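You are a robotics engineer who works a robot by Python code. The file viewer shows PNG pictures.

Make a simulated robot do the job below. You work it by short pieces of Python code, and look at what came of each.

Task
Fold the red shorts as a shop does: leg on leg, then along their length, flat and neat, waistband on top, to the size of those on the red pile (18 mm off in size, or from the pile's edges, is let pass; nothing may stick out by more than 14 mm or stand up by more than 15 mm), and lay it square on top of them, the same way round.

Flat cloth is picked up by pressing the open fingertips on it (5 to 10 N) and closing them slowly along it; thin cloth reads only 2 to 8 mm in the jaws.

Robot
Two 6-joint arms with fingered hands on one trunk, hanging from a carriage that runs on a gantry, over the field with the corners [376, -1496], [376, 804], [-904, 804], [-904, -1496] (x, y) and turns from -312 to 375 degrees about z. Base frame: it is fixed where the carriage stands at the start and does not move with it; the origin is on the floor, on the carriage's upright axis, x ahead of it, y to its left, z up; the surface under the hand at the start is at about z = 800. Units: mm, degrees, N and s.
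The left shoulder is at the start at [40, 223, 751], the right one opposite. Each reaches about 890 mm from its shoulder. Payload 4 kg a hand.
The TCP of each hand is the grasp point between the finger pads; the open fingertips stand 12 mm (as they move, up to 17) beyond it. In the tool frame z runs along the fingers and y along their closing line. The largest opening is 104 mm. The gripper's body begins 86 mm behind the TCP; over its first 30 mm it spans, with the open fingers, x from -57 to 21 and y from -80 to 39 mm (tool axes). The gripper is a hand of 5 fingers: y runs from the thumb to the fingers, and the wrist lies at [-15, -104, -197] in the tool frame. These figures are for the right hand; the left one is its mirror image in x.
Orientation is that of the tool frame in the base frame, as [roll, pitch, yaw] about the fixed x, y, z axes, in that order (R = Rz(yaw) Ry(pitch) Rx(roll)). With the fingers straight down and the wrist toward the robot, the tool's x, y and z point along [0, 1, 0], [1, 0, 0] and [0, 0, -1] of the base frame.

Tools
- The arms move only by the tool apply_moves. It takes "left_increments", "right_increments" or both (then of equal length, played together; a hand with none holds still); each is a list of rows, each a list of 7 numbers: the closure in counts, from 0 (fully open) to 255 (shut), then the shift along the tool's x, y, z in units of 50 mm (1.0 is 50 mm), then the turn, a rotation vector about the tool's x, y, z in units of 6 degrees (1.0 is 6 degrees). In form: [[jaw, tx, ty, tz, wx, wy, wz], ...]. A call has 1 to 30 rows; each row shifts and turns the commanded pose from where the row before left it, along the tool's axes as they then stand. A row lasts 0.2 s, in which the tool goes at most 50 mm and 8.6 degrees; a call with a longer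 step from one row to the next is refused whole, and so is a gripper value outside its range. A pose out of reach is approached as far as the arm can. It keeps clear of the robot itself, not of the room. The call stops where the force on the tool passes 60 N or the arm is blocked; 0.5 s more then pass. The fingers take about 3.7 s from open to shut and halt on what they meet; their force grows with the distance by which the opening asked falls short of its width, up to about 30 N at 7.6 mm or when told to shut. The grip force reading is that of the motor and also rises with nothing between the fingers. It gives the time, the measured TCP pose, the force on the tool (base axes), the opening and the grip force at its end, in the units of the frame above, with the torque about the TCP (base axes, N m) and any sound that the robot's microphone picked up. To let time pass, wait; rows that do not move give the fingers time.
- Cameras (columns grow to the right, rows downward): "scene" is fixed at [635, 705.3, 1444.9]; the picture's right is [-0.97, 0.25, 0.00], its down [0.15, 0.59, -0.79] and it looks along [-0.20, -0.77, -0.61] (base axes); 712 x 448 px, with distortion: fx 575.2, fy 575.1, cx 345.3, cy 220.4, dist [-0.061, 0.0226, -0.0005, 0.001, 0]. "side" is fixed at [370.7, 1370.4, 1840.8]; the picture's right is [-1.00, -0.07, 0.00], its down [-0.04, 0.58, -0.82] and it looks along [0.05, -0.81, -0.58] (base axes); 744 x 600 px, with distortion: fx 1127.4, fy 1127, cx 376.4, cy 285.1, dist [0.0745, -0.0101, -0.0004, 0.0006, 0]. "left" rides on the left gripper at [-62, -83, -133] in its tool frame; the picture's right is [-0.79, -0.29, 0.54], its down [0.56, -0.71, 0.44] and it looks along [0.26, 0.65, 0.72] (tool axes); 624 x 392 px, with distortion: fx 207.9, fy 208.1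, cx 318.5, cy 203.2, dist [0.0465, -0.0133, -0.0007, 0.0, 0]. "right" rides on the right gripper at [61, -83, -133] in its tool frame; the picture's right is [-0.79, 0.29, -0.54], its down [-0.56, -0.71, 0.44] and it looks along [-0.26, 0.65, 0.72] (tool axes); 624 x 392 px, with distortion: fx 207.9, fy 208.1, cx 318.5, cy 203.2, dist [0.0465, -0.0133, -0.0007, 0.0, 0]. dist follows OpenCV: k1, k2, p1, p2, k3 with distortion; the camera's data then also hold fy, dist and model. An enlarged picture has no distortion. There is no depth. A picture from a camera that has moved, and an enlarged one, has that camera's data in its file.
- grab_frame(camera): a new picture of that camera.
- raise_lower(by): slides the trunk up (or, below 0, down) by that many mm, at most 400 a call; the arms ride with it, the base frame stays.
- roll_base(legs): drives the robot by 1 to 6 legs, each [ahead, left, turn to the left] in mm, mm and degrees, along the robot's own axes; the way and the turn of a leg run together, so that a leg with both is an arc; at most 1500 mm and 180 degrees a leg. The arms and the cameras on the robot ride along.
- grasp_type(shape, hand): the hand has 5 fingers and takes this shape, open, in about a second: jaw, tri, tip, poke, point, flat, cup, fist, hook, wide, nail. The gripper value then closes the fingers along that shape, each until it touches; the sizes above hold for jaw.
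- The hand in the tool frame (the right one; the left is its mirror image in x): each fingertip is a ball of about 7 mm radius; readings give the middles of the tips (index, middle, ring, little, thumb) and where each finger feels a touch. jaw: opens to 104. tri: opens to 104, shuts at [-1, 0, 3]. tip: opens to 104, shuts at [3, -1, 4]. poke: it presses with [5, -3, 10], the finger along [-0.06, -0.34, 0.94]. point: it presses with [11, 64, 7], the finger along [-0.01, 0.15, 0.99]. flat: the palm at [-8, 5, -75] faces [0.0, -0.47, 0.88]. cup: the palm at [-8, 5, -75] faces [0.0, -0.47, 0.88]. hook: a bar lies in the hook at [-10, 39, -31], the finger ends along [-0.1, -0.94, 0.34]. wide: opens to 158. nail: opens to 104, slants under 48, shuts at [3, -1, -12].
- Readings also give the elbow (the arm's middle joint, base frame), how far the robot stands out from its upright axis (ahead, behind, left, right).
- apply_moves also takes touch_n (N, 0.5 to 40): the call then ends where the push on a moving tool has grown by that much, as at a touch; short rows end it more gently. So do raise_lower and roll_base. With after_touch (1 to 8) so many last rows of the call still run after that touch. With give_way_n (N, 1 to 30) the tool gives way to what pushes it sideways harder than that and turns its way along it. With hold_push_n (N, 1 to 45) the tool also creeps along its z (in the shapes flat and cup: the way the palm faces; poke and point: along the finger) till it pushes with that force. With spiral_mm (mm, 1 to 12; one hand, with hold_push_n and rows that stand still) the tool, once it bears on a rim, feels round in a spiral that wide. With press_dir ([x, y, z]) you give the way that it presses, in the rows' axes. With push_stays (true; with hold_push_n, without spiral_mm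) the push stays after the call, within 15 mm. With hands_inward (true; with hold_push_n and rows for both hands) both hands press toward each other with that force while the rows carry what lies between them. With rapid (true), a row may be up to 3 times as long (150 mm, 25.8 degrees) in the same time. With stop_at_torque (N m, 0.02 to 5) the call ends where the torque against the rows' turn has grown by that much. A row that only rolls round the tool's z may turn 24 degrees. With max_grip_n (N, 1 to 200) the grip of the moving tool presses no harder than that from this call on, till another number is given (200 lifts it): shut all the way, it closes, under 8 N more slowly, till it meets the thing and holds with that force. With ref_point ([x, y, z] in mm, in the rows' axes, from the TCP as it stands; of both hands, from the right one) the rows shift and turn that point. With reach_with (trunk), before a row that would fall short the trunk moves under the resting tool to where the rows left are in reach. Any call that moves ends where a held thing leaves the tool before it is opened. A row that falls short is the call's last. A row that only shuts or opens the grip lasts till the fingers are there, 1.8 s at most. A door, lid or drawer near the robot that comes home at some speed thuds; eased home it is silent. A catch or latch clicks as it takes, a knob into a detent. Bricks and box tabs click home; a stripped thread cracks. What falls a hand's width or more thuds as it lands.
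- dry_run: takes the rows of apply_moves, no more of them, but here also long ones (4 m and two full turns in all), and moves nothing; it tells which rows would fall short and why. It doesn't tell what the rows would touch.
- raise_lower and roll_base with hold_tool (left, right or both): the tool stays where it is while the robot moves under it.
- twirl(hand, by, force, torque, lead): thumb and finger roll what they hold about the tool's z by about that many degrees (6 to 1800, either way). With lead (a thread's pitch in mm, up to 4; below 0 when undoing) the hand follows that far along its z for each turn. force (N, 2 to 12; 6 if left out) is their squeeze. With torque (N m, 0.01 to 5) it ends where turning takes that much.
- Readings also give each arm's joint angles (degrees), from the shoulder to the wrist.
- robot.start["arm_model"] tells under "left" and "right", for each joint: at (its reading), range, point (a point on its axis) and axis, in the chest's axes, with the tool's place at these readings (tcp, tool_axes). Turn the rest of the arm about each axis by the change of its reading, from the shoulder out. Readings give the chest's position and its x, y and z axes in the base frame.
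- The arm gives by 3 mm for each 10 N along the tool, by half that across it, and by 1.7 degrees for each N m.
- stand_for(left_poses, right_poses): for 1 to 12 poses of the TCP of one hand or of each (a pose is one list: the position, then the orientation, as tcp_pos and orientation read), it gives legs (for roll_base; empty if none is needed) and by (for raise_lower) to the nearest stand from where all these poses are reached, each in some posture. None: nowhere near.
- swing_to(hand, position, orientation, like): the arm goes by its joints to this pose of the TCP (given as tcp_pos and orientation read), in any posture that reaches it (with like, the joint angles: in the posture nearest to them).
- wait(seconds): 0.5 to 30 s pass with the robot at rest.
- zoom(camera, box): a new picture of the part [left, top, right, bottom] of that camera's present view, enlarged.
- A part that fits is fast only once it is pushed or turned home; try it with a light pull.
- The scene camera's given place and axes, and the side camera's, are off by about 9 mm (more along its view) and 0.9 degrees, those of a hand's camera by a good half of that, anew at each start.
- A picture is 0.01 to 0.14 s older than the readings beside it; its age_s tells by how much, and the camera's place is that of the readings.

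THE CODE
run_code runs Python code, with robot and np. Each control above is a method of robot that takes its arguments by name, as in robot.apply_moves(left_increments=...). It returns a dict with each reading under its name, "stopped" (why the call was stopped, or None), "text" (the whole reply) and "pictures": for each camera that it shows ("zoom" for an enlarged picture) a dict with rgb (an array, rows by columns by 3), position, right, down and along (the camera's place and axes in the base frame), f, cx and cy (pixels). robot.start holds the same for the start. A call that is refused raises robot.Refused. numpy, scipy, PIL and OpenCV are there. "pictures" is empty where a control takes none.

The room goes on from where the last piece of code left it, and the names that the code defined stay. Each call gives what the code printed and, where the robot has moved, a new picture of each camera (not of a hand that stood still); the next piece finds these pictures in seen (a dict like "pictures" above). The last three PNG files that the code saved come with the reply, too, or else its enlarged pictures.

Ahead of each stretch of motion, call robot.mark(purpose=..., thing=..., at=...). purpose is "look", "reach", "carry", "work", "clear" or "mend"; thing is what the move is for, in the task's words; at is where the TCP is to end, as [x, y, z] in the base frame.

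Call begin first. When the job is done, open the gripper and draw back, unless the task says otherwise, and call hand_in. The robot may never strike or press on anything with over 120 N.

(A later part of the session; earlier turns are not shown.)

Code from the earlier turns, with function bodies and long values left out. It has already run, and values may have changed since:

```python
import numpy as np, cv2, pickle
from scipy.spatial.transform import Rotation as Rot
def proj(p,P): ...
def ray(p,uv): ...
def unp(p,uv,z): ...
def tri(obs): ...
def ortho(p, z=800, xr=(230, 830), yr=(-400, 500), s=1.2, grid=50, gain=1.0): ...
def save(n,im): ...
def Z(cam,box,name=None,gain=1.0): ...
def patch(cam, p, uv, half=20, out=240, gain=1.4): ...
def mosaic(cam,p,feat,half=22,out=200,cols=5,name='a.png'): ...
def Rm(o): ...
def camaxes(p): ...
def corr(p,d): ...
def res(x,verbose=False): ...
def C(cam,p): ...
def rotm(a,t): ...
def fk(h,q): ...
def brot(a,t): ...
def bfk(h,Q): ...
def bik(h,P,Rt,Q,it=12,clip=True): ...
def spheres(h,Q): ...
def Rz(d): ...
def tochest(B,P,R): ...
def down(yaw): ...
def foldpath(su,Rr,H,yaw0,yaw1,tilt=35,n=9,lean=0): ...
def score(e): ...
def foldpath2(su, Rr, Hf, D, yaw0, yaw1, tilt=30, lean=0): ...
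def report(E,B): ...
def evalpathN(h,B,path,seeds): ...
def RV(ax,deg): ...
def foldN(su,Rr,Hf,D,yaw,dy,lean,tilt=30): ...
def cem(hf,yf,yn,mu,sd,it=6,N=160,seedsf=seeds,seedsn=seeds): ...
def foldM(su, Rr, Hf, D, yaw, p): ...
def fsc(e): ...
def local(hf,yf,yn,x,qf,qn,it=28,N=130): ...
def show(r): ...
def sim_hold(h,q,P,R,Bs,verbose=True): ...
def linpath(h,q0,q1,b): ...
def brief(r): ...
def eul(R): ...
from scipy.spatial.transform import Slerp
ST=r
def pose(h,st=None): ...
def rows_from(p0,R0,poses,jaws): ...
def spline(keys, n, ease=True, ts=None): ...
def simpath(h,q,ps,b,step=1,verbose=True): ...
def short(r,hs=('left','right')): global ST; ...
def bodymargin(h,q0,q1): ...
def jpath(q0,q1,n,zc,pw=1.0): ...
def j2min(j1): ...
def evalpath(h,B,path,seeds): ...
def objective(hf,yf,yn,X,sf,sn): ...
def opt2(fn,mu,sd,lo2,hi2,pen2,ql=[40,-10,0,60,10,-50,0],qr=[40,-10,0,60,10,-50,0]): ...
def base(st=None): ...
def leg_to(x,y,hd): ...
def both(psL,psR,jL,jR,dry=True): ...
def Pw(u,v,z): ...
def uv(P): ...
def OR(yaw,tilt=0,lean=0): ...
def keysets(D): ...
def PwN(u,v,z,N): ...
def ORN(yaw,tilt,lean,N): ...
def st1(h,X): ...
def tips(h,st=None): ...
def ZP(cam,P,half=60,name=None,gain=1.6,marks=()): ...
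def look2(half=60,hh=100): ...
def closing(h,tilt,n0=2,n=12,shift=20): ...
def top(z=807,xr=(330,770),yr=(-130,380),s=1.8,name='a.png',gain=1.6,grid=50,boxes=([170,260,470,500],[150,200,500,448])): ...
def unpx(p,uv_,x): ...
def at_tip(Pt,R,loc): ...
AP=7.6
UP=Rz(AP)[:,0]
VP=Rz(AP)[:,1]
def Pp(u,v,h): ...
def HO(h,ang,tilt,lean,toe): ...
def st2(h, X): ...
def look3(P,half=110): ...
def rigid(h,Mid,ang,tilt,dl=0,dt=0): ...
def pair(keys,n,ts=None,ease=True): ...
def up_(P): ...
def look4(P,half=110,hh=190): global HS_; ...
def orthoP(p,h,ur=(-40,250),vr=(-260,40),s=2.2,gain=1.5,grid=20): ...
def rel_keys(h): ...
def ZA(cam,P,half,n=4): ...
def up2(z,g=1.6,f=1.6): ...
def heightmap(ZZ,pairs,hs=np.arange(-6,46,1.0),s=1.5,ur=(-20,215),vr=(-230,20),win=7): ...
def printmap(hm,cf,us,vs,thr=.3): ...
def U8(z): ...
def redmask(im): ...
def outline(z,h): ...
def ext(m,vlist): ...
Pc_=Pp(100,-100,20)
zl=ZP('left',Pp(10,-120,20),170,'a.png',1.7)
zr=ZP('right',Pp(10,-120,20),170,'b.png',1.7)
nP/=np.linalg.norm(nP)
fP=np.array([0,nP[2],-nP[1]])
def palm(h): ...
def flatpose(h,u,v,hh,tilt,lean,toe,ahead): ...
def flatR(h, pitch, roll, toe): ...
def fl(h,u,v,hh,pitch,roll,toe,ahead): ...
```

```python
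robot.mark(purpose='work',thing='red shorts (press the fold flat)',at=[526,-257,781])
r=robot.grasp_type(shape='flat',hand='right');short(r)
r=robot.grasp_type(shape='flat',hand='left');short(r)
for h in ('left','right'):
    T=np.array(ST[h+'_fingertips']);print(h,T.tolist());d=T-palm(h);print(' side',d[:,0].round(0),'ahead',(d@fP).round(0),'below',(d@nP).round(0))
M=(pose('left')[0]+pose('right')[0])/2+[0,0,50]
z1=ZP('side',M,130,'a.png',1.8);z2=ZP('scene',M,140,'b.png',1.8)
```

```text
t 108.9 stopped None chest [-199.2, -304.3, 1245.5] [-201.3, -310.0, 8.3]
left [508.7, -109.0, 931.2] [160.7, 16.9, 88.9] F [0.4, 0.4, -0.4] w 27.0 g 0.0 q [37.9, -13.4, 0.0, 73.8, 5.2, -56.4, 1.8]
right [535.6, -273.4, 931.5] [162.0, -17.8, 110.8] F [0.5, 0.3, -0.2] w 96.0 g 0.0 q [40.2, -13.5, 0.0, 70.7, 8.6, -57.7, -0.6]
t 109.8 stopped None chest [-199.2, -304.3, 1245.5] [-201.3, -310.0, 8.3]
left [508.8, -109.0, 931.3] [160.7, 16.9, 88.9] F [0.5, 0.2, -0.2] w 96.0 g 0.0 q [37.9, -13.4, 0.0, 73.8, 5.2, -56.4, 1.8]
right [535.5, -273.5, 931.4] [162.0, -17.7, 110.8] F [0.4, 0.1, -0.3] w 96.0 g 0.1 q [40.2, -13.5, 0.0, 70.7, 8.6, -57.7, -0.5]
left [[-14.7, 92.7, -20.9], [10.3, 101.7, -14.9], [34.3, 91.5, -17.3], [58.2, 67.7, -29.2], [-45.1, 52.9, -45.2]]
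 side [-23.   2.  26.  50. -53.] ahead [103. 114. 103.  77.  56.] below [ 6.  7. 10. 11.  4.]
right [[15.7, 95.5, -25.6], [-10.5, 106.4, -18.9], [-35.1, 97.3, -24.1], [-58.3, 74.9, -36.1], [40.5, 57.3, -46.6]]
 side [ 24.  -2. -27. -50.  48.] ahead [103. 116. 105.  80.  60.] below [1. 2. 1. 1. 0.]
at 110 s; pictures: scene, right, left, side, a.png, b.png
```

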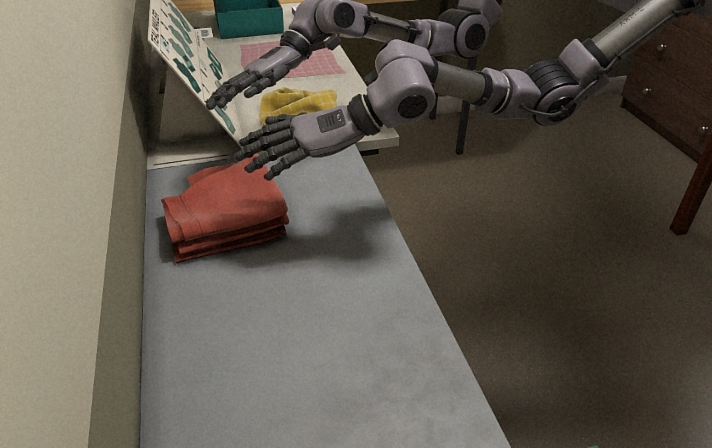

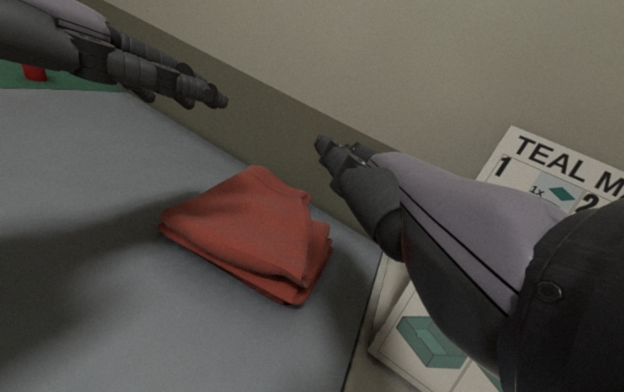

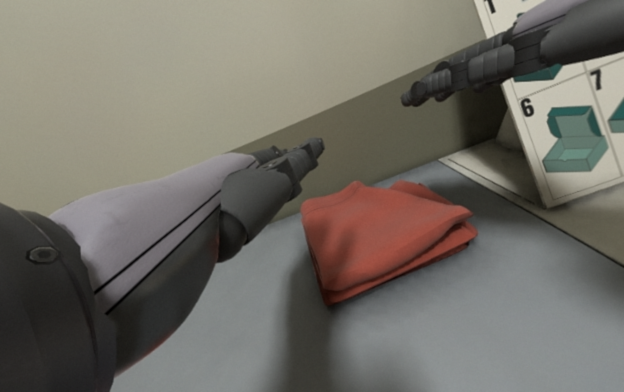

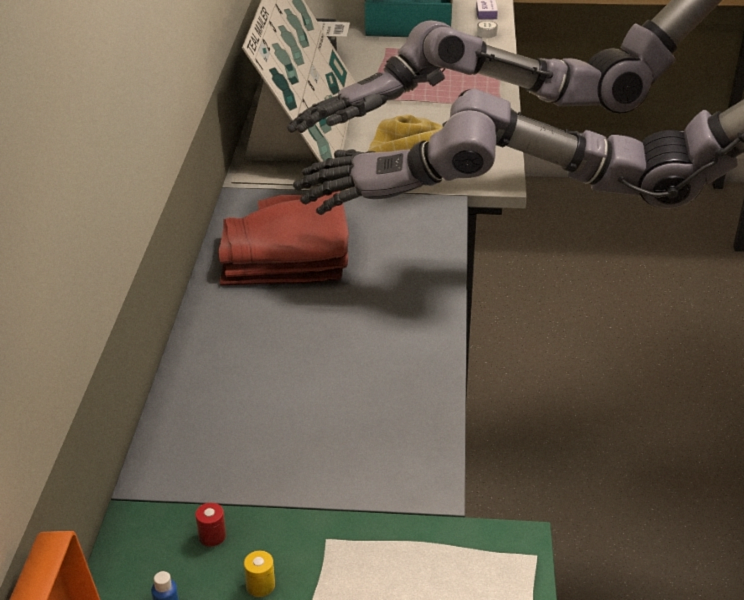

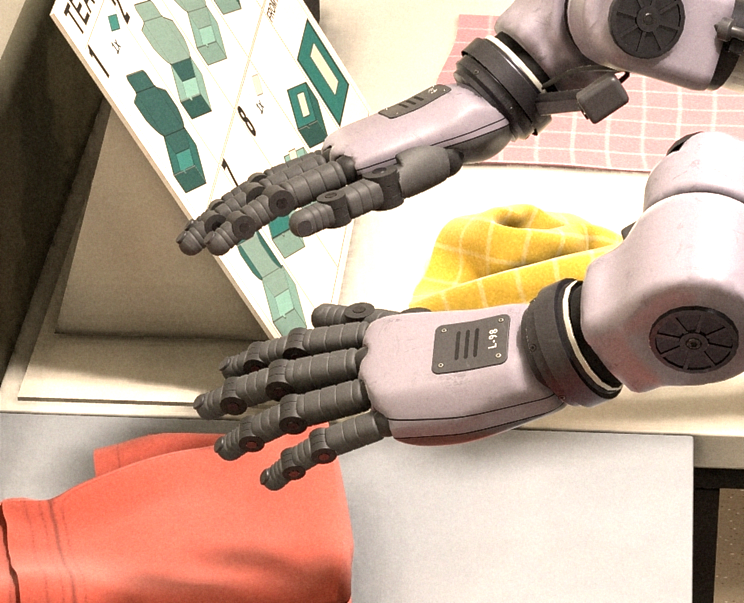

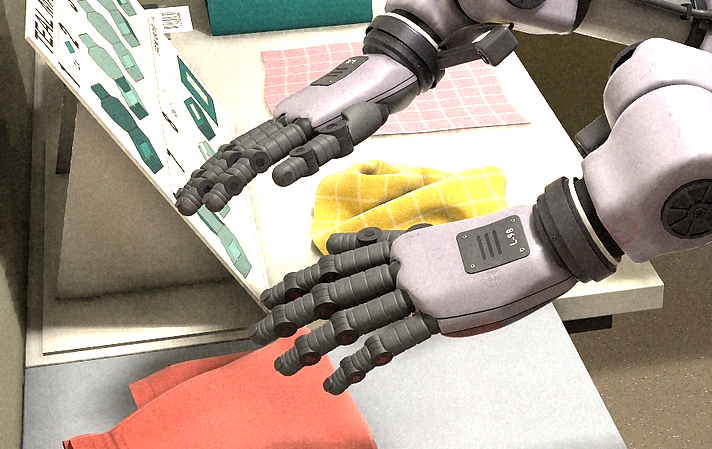

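```python
TG={'left':fl('left',15,-32,50,-3,0,23,42),'right':fl('right',15,-168,50,-3,0,23,42)}
TP={'left':fl('left',15,-32,14,-3,0,23,42),'right':fl('right',15,-168,14,-3,0,23,42)}
Tr=np.array(ST['right_fingertips'])
pts={'right':np.vstack([Tr,palm('right'),[61,-83,-133]]),'left':np.vstack([Tr*[-1,1,1],palm('left'),[-62,-83,-133]])}
PS={}
for h in ('left','right'):
    P,R=TP[h];print(h,P.round(0),[up_(P+R@t).round(0).tolist() for t in pts[h]])
    c0=pose(h)[0]+pose(h)[1]@(palm(h)+fP*42);c1=TG[h][0]+TG[h][1]@(palm(h)+fP*42);print(up_(c0).round(0),up_(c1).round(0))
    mid=(0.25*pose(h)[0]+0.75*TG[h][0]);mid[2]=0.5*pose(h)[0][2]+0.5*TG[h][0][2]
    Rm_=Slerp([0,1],Rot.from_matrix([pose(h)[1],TG[h][1]]))(0.8).as_matrix()
    PS[h]=spline([pose(h),(mid,Rm_),TG[h]],8,ts=[0,.55,1])
    q,_,_=simpath(h,ST[h+'_joint angles'],PS[h],base(),step=2);simpath(h,q,[TP[h]],base())
for (Pl,Rl),(Pr,Rr) in zip(PS['left'],PS['right']):
    A=Pl+pts['left']@Rl.T;B=Pr+pts['right']@Rr.T;print(np.linalg.norm(A[:,None]-B[None],axis=-1).min().round(0),(min(A[:6,2].min(),B[:6,2].min())-828).round(0),end=' | ')
kw=both(PS['left']+[TP['left']],PS['right']+[TP['right']],[0]*9,[0]*9)
```

```text
left [ 540. -123.  773.] [[62.0, -78.0, 16.0], [84.0, -59.0, 16.0], [84.0, -32.0, 16.0], [70.0, -1.0, 15.0], [12.0, -83.0, 15.0], [-24.0, -16.0, 12.0], [-148.0, -39.0, 16.0]]
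[  1.   5. 164.] [ 15. -32.  50.]
left [ 513. -111.  923.] [ 38. -13.   0.  72.   6. -53.  -1.] err [0.] sv [0.43] wall 233.0 low 937.0 body 176.0
left [ 525. -117.  895.] [ 37. -13.   0.  67.  10. -44. -13.] err [0.] sv [0.37] wall 224.0 low 935.0 body 176.0
left [ 535. -121.  857.] [ 37. -12.   0.  59.  18. -34. -27.] err [0.] sv [0.29] wall 217.0 low 910.0 body 179.0
left [ 539. -123.  821.] [ 39. -11.   0.  51.  26. -27. -37.] err [0.] sv [0.22] wall 214.0 low 872.0 body 185.0
left [ 540. -123.  809.] [ 40. -11.   0.  48.  29. -25. -41.] err [0.] sv [0.19] wall 214.0 low 859.0 body 188.0
left [ 540. -123.  773.] [ 44.  -9.   0.  36.  44. -19. -55.] err [0.] sv [0.1] wall 214.0 low 823.0 body 200.0
right [ 557. -249.  773.] [[62.0, -122.0, 16.0], [84.0, -141.0, 16.0], [84.0, -168.0, 16.0], [70.0, -199.0, 15.0], [12.0, -117.0, 15.0], [-24.0, -184.0, 12.0], [-148.0, -162.0, 16.0]]
[  10. -206.  163.] [  15. -168.   50.]
right [ 538. -270.  923.] [ 40. -14.   0.  69.   8. -55.  -3.] err [0.] sv [0.42] wall 196.0 low 946.0 body 177.0
right [ 547. -261.  895.] [ 38. -15.   0.  65.   9. -44. -13.] err [0.] sv [0.37] wall 193.0 low 941.0 body 172.0
right [ 553. -254.  857.] [ 38. -14.   0.  58.  14. -33. -24.] err [0.] sv [0.29] wall 193.0 low 911.0 body 172.0
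right [ 556. -250.  821.] [ 39. -14.   0.  49.  20. -25. -33.] err [0.] sv [0.21] wall 191.0 low 872.0 body 177.0
right [ 557. -249.  809.] [ 40. -13.   0.  46.  23. -22. -36.] err [0.] sv [0.19] wall 192.0 low 859.0 body 179.0
right [ 557. -249.  773.] [ 44. -12.   0.  34.  38. -16. -50.] err [0.] sv [0.1] wall 192.0 low 823.0 body 192.0
102.0 137.0 | 87.0 130.0 | 70.0 121.0 | 54.0 110.0 | 45.0 94.0 | 39.0 76.0 | 35.0 60.0 | 33.0 48.0 | max step 36.0 5.5
['every row is in reach']
at 110 s; pictures: scene, side
```

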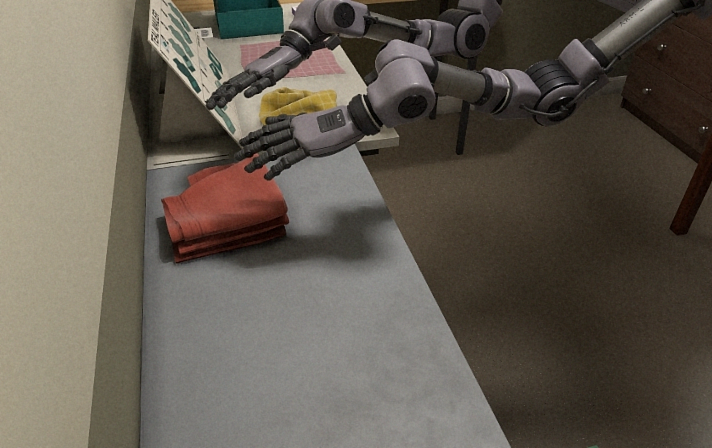

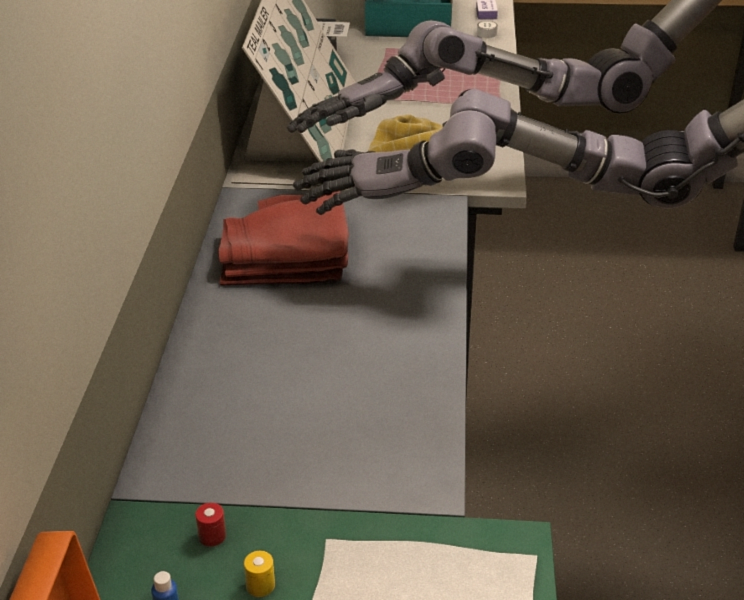

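```python
TG={'left':fl('left',15,-32,112,-2.5,0,23,42),'right':fl('right',15,-168,112,-2.5,0,23,42)}
PS={h:spline([pose(h),TG[h]],6) for h in TG}
kw=both(PS['left'],PS['right'],[0]*6,[0]*6)
d=robot.dry_run(**kw)
if 'every row is in reach' in d['text']:
    robot.mark(purpose='reach',thing='red shorts (to press the fold flat)',at=(TG['right'][0]-[0,0,64]).round().tolist())
    r=robot.apply_moves(**kw);short(r)
    if not r['stopped']:
        hh=np.mean([up_(pose(h)[0]+pose(h)[1]@(palm(h)+fP*42))[2] for h in TG]);print(hh)
        r=robot.raise_lower(by=float(48-hh));short(r)
for h in TG: print(h,[up_(t).round(0).tolist() for t in tips(h)])
z1=ZP('side',Pp(30,-100,30),110,'a.png',1.5);z2=ZP('scene',Pp(30,-100,30),120,'b.png',1.5)
```

```text
max step 14.3 4.9
['every row is in reach']
t 111.5 stopped None chest [-199.3, -304.3, 1245.5] [-201.4, -310.0, 8.3]
left [539.3, -122.9, 871.1] [149.2, -0.1, 74.8] F [0.3, 0.1, -0.7] w 0.0 g 0.0 q [37.8, -12.6, 0.0, 60.4, 18.2, -35.2, -30.5]
right [555.8, -250.1, 870.6] [149.5, 0.0, 120.3] F [-0.3, 0.4, -0.1] w 96.0 g 0.2 q [37.7, -15.2, 0.0, 59.2, 12.5, -33.2, -26.5]
["left joints allow a turn about the tool's z of: [50.0, -20.0]", "right joints allow a turn about the tool's z of: [10.0, -50.0]"]
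111.79200425161531
t 112.8 stopped None chest [-199.0, -304.2, 1182.0] [-201.3, -310.0, 8.3]
left [539.4, -123.1, 808.0] [149.2, 0.0, 74.8] F [0.7, 0.2, -0.8] w 0.0 g 0.0 q [37.8, -12.6, 0.0, 60.5, 18.3, -35.3, -30.4]
right [556.6, -249.9, 808.3] [149.4, -0.1, 120.4] F [0.0, 0.6, 0.1] w 96.0 g 0.1 q [37.8, -15.2, 0.0, 59.1, 12.5, -33.3, -26.4]
left [[64.0, -77.0, 49.0], [84.0, -59.0, 51.0], [85.0, -31.0, 51.0], [71.0, 1.0, 50.0], [11.0, -83.0, 49.0]]
right [[63.0, -123.0, 51.0], [85.0, -142.0, 51.0], [85.0, -169.0, 51.0], [70.0, -200.0, 49.0], [13.0, -117.0, 50.0]]
at 113 s; pictures: scene, right, left, side, a.png, b.png
```

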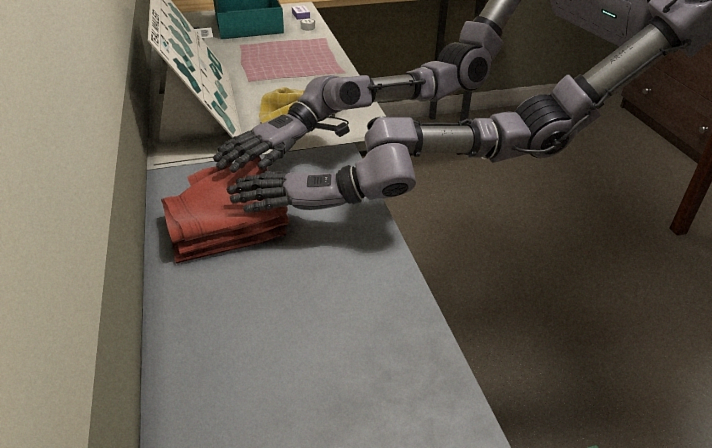

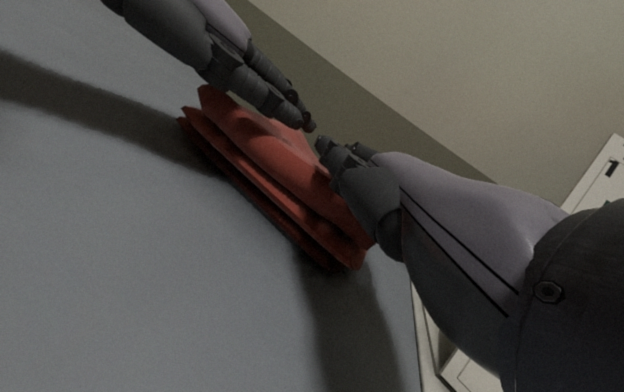

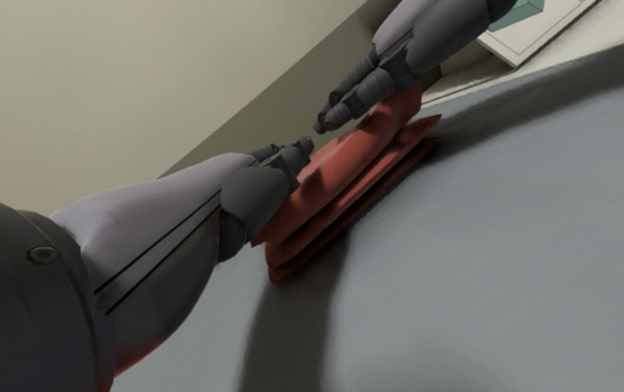

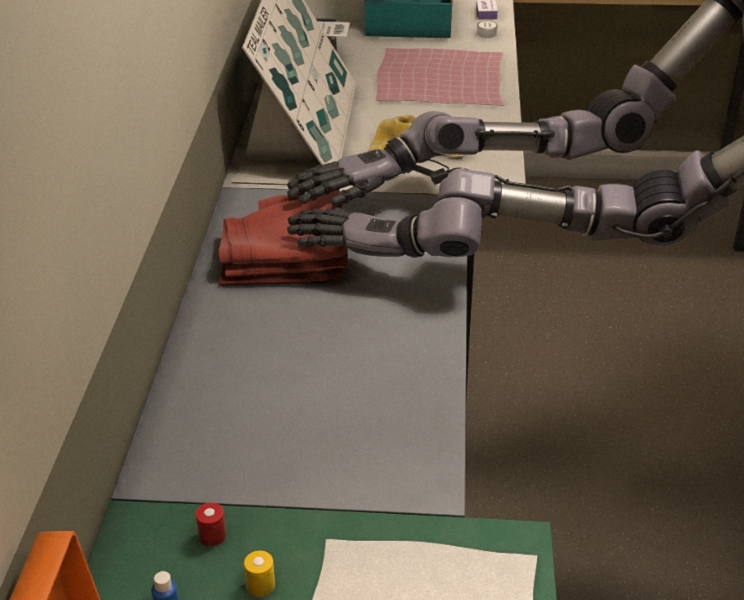

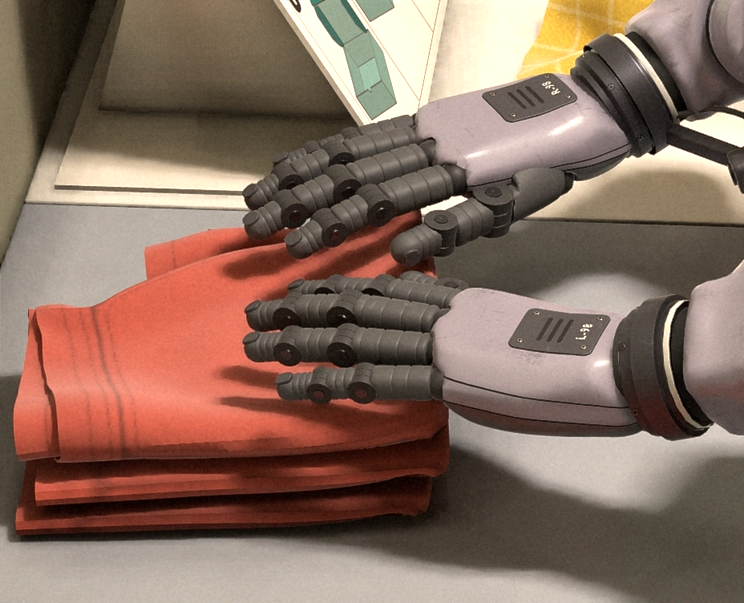

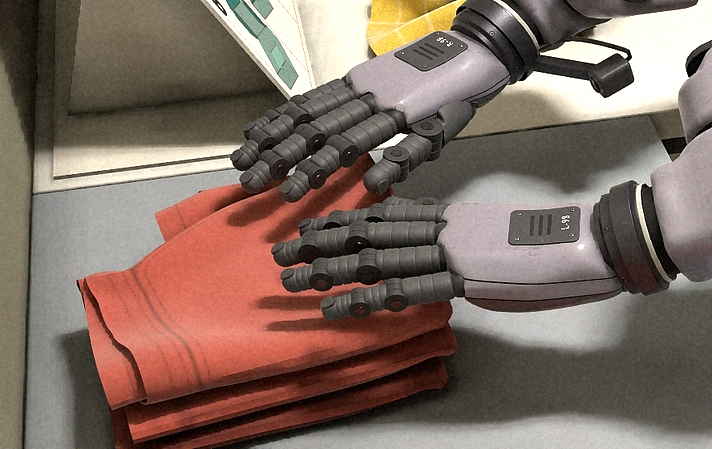

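```python
zl=ZP('left',Pp(10,-150,30),100,'a.png',2.2,marks=[Pp(0,-170,h) for h in (0,20,40,60)])
zr=ZP('right',Pp(10,-50,30),100,'b.png',2.2,marks=[Pp(0,-30,h) for h in (0,20,40,60)])
```

```text
at 113 s; pictures: a.png, b.png
```

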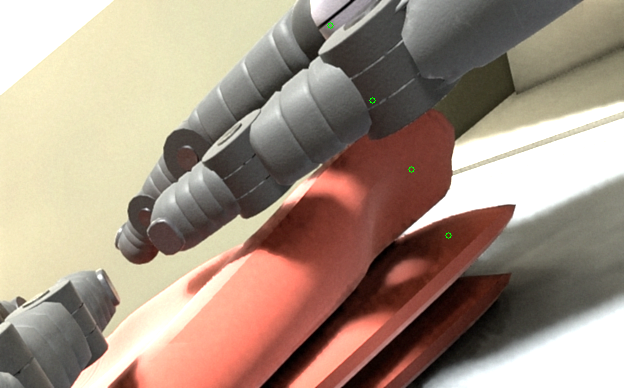

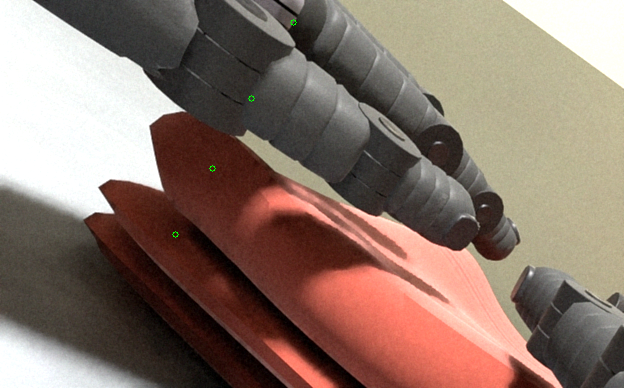

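```python
TG={'left':fl('left',15,-28,44,-3.5,3,23,16),'right':fl('right',15,-172,44,-3.5,3,23,16)}
TP={'left':fl('left',15,-28,14,-3.5,3,23,16),'right':fl('right',15,-172,14,-3.5,3,23,16)}
for h in TG:
    P,R=TG[h];print(h,P.round(0),[up_(P+R@t).round(0).tolist() for t in pts[h]])
    simpath(h,ST[h+'_joint angles'],[TG[h],TP[h]],base())
PS={h:spline([pose(h),TG[h]],3) for h in TG}
kw2=both(PS['left']+[TP['left']],PS['right']+[TP['right']],[0]*4,[0]*4)
```

```text
left [ 564. -130.  805.] [[86.0, -84.0, 50.0], [108.0, -64.0, 48.0], [108.0, -38.0, 47.0], [94.0, -7.0, 44.0], [36.0, -89.0, 49.0], [0.0, -22.0, 43.0], [-124.0, -45.0, 50.0]]
left [ 564. -130.  805.] [ 44. -12.   0.  49.  25. -30. -33.] err [0.] sv [0.23] wall 189.0 low 853.0 body 193.0
left [ 564. -130.  775.] [ 46. -11.   0.  42.  31. -25. -39.] err [0.] sv [0.17] wall 189.0 low 823.0 body 198.0
right [ 578. -237.  805.] [[86.0, -116.0, 50.0], [108.0, -136.0, 48.0], [108.0, -162.0, 47.0], [94.0, -193.0, 44.0], [36.0, -111.0, 49.0], [0.0, -178.0, 43.0], [-124.0, -156.0, 50.0]]
right [ 578. -237.  805.] [ 44. -14.   0.  48.  19. -28. -28.] err [0.] sv [0.23] wall 169.0 low 853.0 body 184.0
right [ 578. -237.  775.] [ 46. -13.   0.  41.  25. -23. -34.] err [0.] sv [0.16] wall 169.0 low 823.0 body 190.0
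max step 30.0 1.3
['every row is in reach']
at 113 s; pictures: scene, side
```

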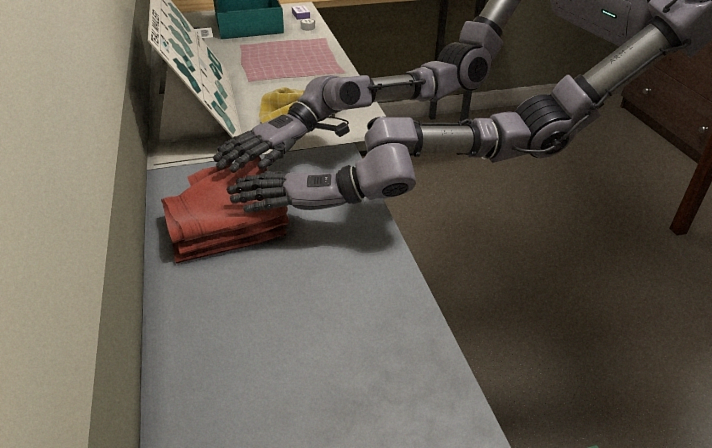

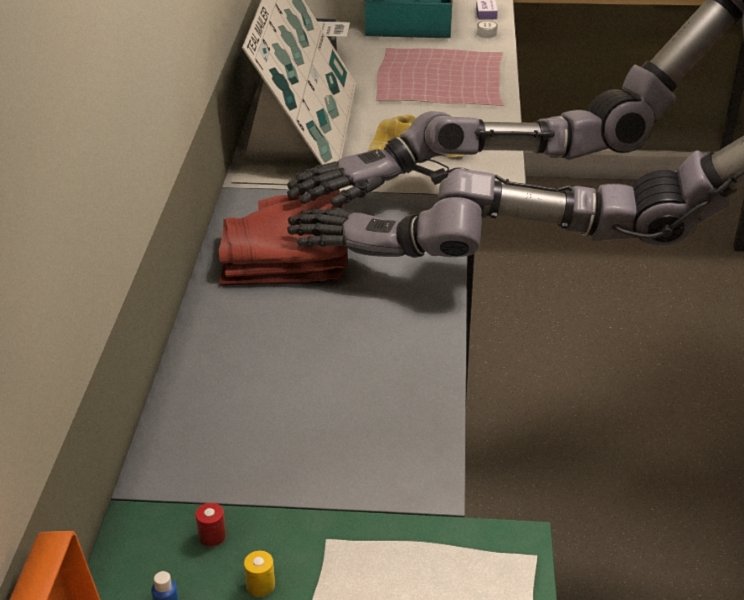

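```python
TG={'left':fl('left',15,-26,44,-3.5,1.5,19,16),'right':fl('right',15,-176,44,-3.5,1.5,19,16)}
TP={'left':fl('left',15,-26,12,-3.5,1.5,19,16),'right':fl('right',15,-176,12,-3.5,1.5,19,16)}
for h in TG:
    P,R=TG[h];print(h,P.round(0),[up_(P+R@t).round(0).tolist() for t in pts[h]])
    simpath(h,ST[h+'_joint angles'],[TG[h],TP[h]],base())
PS={h:spline([pose(h),TG[h]],3) for h in TG}
kw2=both(PS['left']+[TP['left']],PS['right']+[TP['right']],[0]*4,[0]*4,dry=False)
d=robot.dry_run(**kw2);print([l for l in d['text'].split('\n') if 'fingertips' not in l])
gap=np.linalg.norm((TG['left'][0]+TG['left'][1]@pts['left'][4])-(TG['right'][0]+TG['right'][1]@pts['right'][4]));print(gap)
if 'every row is in reach' in d['text'] and gap>29:
    robot.mark(purpose='work',thing='red shorts (press the fold flat)',at=TP['right'][0].round().tolist())
    r=robot.apply_moves(**both(PS['left'],PS['right'],[0]*3,[0]*3,dry=False));short(r)
    if not r['stopped']:
        r=robot.apply_moves(left_increments=[[0]*7]*12,right_increments=[[0]*7]*12,hold_push_n=12);short(r)
for h in TG: print(h,up_(pose(h)[0]+pose(h)[1]@(palm(h)+fP*16)).round(1),[up_(t).round(0).tolist() for t in tips(h)])
zl=ZP('left',Pp(10,-150,20),110,gain=2.2);zr=ZP('right',Pp(10,-50,20),110,gain=2.2);save('c.png',np.hstack([zl['im'],zr['im']]))
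z1=ZP('side',Pp(60,-100,30),100,'a.png',1.5);z2=ZP('scene',Pp(60,-100,30),110,'b.png',1.5)
```

```text
left [ 565. -125.  805.] [[90.0, -77.0, 49.0], [110.0, -56.0, 48.0], [108.0, -29.0, 47.0], [92.0, 1.0, 45.0], [40.0, -86.0, 48.0], [-0.0, -21.0, 43.0], [-122.0, -53.0, 48.0]]
left [ 565. -125.  805.] [ 43. -13.   0.  49.  15. -27. -25.] err [0.] sv [0.23] wall 190.0 low 853.0 body 186.0
left [ 565. -125.  773.] [ 45. -12.   0.  41.  21. -21. -30.] err [0.] sv [0.17] wall 190.0 low 821.0 body 191.0
right [ 581. -243.  805.] [[90.0, -125.0, 49.0], [110.0, -146.0, 48.0], [108.0, -173.0, 47.0], [92.0, -203.0, 45.0], [40.0, -116.0, 48.0], [-0.0, -181.0, 43.0], [-122.0, -150.0, 48.0]]
right [ 581. -243.  805.] [ 43. -15.   0.  47.   9. -24. -20.] err [0.] sv [0.22] wall 168.0 low 854.0 body 178.0
right [ 581. -243.  773.] [ 45. -14.   0.  39.  14. -18. -24.] err [0.] sv [0.16] wall 168.0 low 822.0 body 184.0
max step 32.0 1.7
['every row is in reach']
30.13108414397935
max step 10.8 1.7
t 113.9 stopped None chest [-199.3, -304.3, 1182.0] [-201.4, -310.0, 8.3]
left [564.0, -125.2, 803.4] [148.7, 1.5, 78.3] F [0.6, 0.5, -0.6] w 0.0 g 0.2 q [43.2, -13.1, 0.0, 48.9, 15.2, -27.1, -25.2]
right [580.3, -243.2, 803.9] [148.4, -1.6, 116.9] F [0.2, 0.0, 0.1] w 96.0 g 0.0 q [43.2, -15.1, 0.0, 47.3, 9.9, -24.6, -20.8]
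["left joints allow a turn about the tool's z of: [40.0, 0.0]", "right joints allow a turn about the tool's z of: [0.0, -40.0]"]
t 117.0 stopped None chest [-198.2, -304.1, 1182.1] [-201.3, -310.0, 8.3]
left [569.4, -125.7, 776.3] [147.8, 1.9, 78.4] F [-2.5, -0.1, 11.2] w 0.0 g 0.2 q [45.4, -12.2, 0.0, 40.5, 22.7, -20.5, -31.6]
right [584.6, -240.9, 777.0] [147.7, -2.0, 117.1] F [-3.0, -1.1, 10.4] w 96.0 g 0.0 q [45.4, -14.2, 0.0, 38.9, 16.7, -18.0, -26.3]
["left joints allow a turn about the tool's z of: [20.0, 0.0]", "right joints allow a turn about the tool's z of: [0.0, -30.0]"]
left [ 18.8 -26.4  15.3] [[94.0, -77.0, 21.0], [113.0, -57.0, 21.0], [113.0, -30.0, 20.0], [97.0, 1.0, 17.0], [41.0, -88.0, 20.0]]
right [  18.6 -175.2   15.9] [[93.0, -124.0, 22.0], [114.0, -144.0, 21.0], [112.0, -171.0, 20.0], [96.0, -201.0, 17.0], [43.0, -116.0, 21.0]]
at 117 s; pictures: scene, right, left, side, c.png, a.png, b.png
```

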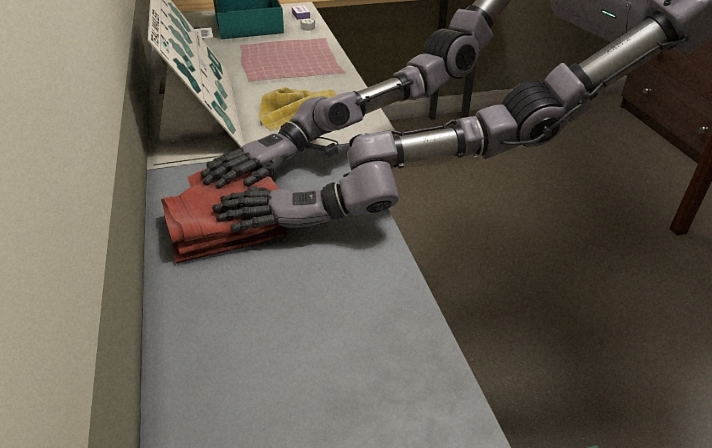

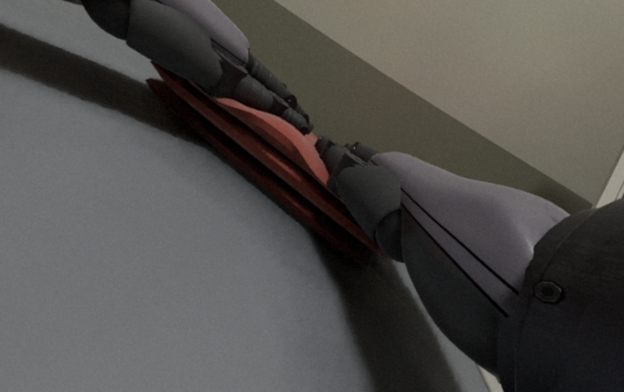

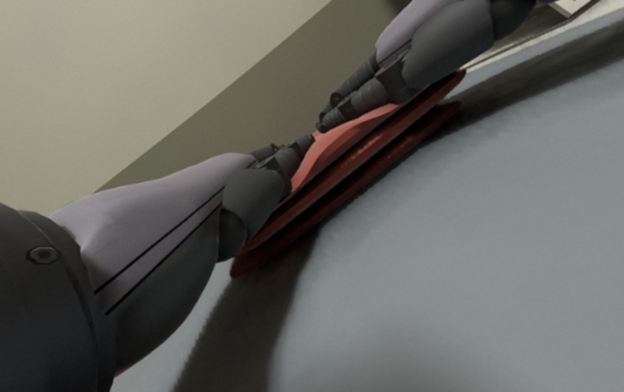

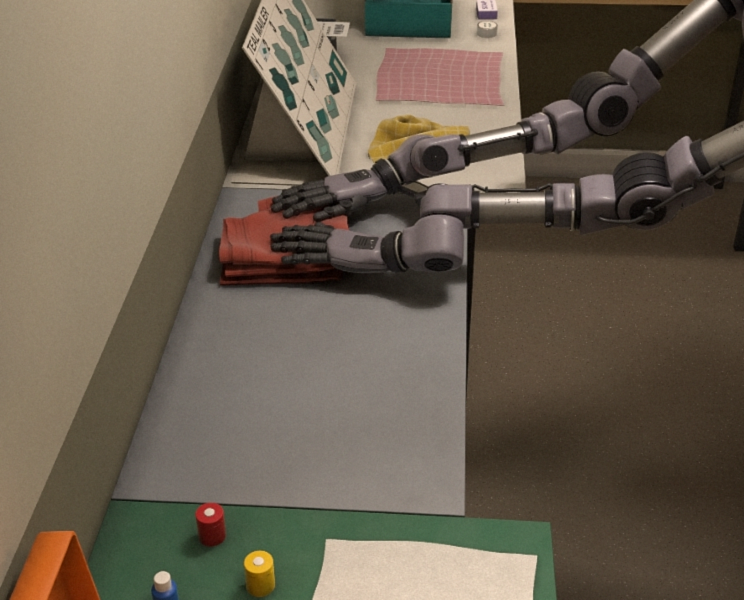

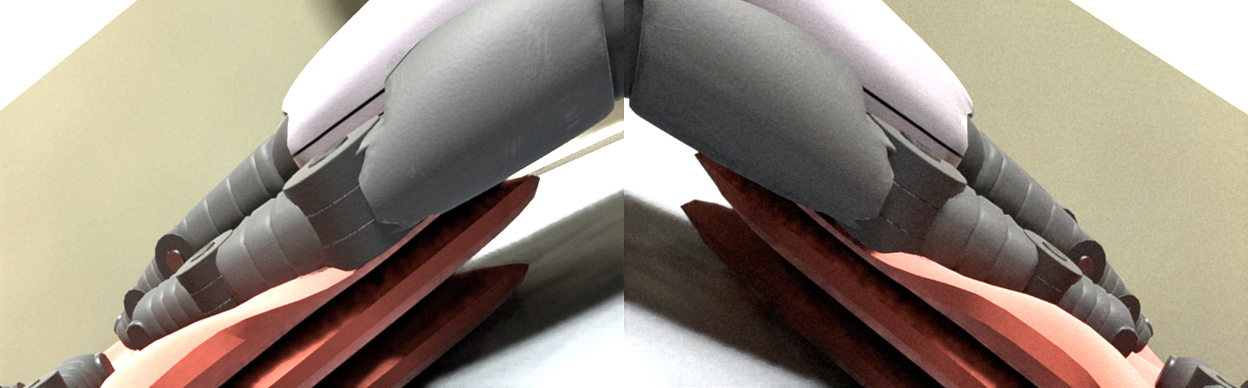

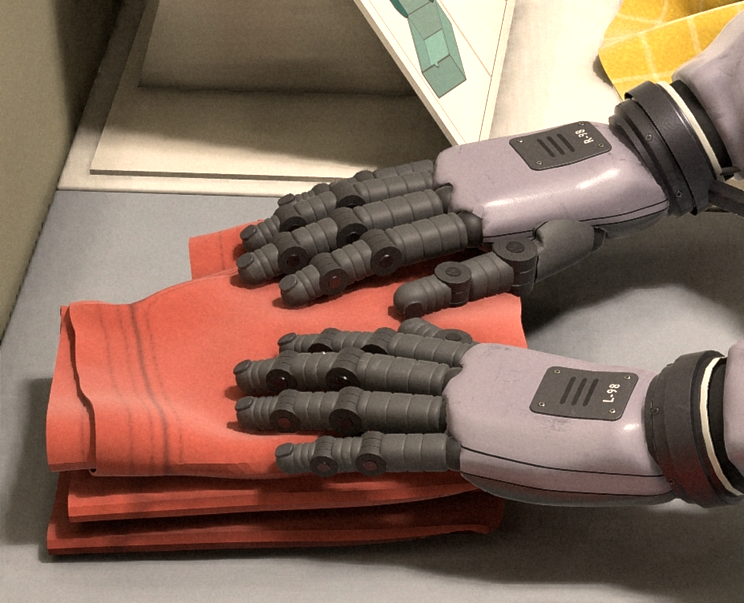

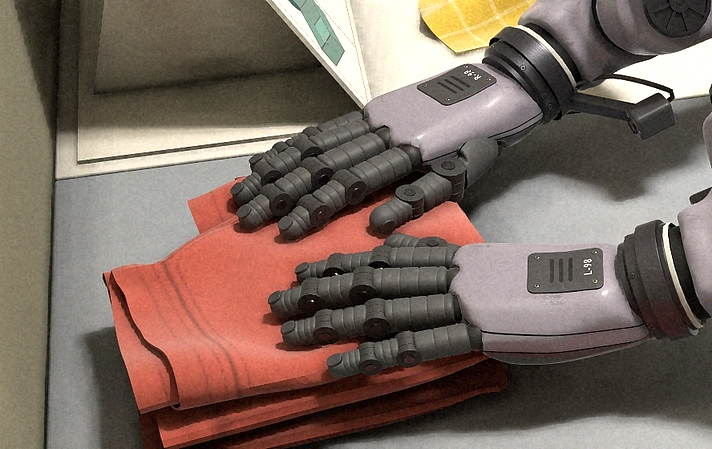

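```python
PS={}
for h in ('left','right'):
    P,R=pose(h);sg=1 if h=='left' else -1
    PS[h]=spline([(P,R),(P+[0,0,30],R),(P+[0,0,85]-UP*20+VP*sg*6,R),(P+[0,0,135]-UP*75+VP*sg*15,R)],10,ts=[0,.3,.62,1])
    simpath(h,ST[h+'_joint angles'],PS[h],base(),step=3)
kw=both(PS['left'],PS['right'],[0]*10,[0]*10,dry=False)
d=robot.dry_run(**kw);print([l for l in d['text'].split('\n') if 'fingertips' not in l])
if 'every row is in reach' in d['text']:
    robot.mark(purpose='clear',thing='red shorts',at=PS['right'][-1][0].round().tolist())
    r=robot.apply_moves(**kw);short(r)
    zl=ZP('left',Pp(10,-120,20),130,gain=1.8);zr=ZP('right',Pp(10,-90,20),130,gain=1.8);save('c.png',np.hstack([zl['im'],zr['im']]))
    z1=ZP('side',Pc_,75,'a.png',1.2);z2=ZP('scene',Pc_,88,'b.png',1.2)
```

```text
left [ 569. -126.  781.] [ 45. -12.   0.  42.  22. -21. -31.] err [0.] sv [0.17] wall 186.0 low 828.0 body 192.0
left [ 568. -125.  817.] [ 43. -13.   0.  51.  15. -28. -25.] err [0.] sv [0.24] wall 188.0 low 864.0 body 186.0
left [ 535. -122.  880.] [ 37. -15.   0.  72.   9. -43. -20.] err [0.] sv [0.37] wall 221.0 low 873.0 body 169.0
left [ 493. -121.  911.] [ 32. -17.   0.  87.   6. -53. -19.] err [0.] sv [0.43] wall 262.0 low 856.0 body 152.0
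right [ 585. -241.  781.] [ 45. -14.   0.  40.  16. -19. -25.] err [0.] sv [0.17] wall 165.0 low 828.0 body 185.0
right [ 583. -242.  818.] [ 43. -15.   0.  50.  10. -26. -20.] err [0.] sv [0.23] wall 166.0 low 865.0 body 178.0
right [ 552. -254.  880.] [ 37. -18.   0.  71.   5. -42. -18.] err [0.] sv [0.36] wall 197.0 low 876.0 body 159.0
right [ 512. -266.  912.] [ 31. -20.   0.  87.   2. -52. -18.] err [0.] sv [0.42] wall 237.0 low 860.0 body 139.0
max step 24.7 0.0
["left hand would fall short: row 10 (row 10: the arm would meet the robot's body; short by 13.0 mm and 0.0 degrees; another posture of the arm reaches the last pose; with reach_with the robot looks for a place from which the rows are in reach)", "right hand would fall short: row 8, 9, 10 (row 8: the arm would meet the robot's body; short by 20.0 mm and 0.0 degrees; another posture of the arm reaches the last pose; with reach_with the robot looks for a place from which the rows are in reach)"]
at 117 s; pictures: scene, side
```

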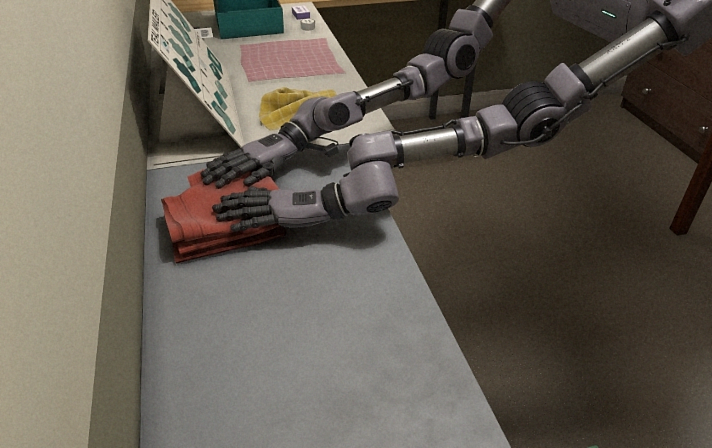

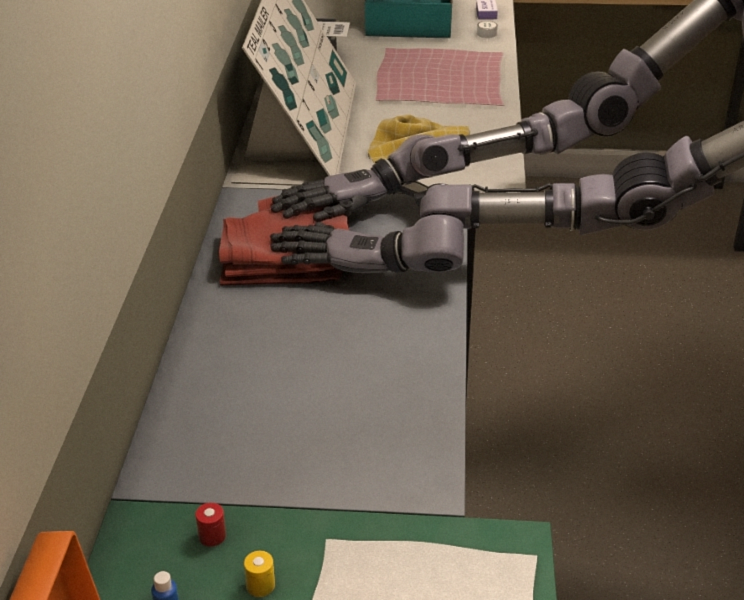

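```python
robot.mark(purpose='clear',thing='red shorts',at=(pose('right')[0]+[0,0,180]).round().tolist())
r=robot.raise_lower(by=180);short(r)
zl=ZP('left',Pp(10,-120,20),130,gain=1.8);zr=ZP('right',Pp(10,-90,20),130,gain=1.8);save('c.png',np.hstack([zl['im'],zr['im']]))
z1=ZP('side',Pc_,75,'a.png',1.2);z2=ZP('scene',Pc_,88,'b.png',1.2)
ZZ={'side':ZA('side',Pc_,75),'scene':ZA('scene',Pc_,88)}
out=heightmap(ZZ,[('scene','side')]);printmap(*out)
```

```text
t 119.9 stopped None chest [-199.3, -304.3, 1361.6] [-201.4, -310.0, 8.3]
left [566.1, -126.2, 948.3] [148.6, 1.5, 78.4] F [0.5, 0.5, -0.5] w 0.0 g 0.1 q [45.6, -12.2, 0.0, 39.1, 22.5, -20.0, -31.9]
right [581.7, -241.8, 948.9] [148.4, -1.5, 116.9] F [0.0, 0.3, 0.7] w 96.0 g 0.0 q [45.8, -14.3, 0.0, 37.3, 15.8, -17.2, -26.0]
u\v     0  -15  -30  -45  -60  -75  -90 -105 -120 -135 -150 -165 -180 -195 -210
 195   23   22   22   18   14   11   11   13   16   18    .    .    .    .    .
 180   22   25   25   21   16   13   13   15   22   20    .    .    .    .    .
 165   24   25   24   21   16   13   12   13   20   20   15    .    .    .    .
 150   -2   25   24   21   16   13   12   13   21   22   17   16   18    .    .
 135   -3   23   23   20   16   14   15   13   26   24   22   18   17   16    .
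 120   -2   17   23   18   16   18   15   17   17   25   23   20   18   17    .
 105   -2    5   20   19   38   19   18   19   18   21   25   23   24   22   15
  90   -2    7   45   19   19   18   16   20   17   20   25   24   21   20   15
  75   -2   21   40   18   17   14   17   17   17   19   21   25   24   20   14
  60   -2   45   34   21   17   19   18   18   18   23   21   26   24   21   15
  45   -2   37   24   19   11   19   18   19   22   23   23   28   25   23   14
  30   -2   25   21   19   18   20   22   23   24   25   25   27   26   24   15
  15   33   23   18   22   21   23   25   26   25   24   24   26   25   25   17
   0   -3   18   10   20   18   21   21   20   13   13   14   22   22   22   14
at 120 s; pictures: scene, right, left, side, c.png, a.png, b.png
```

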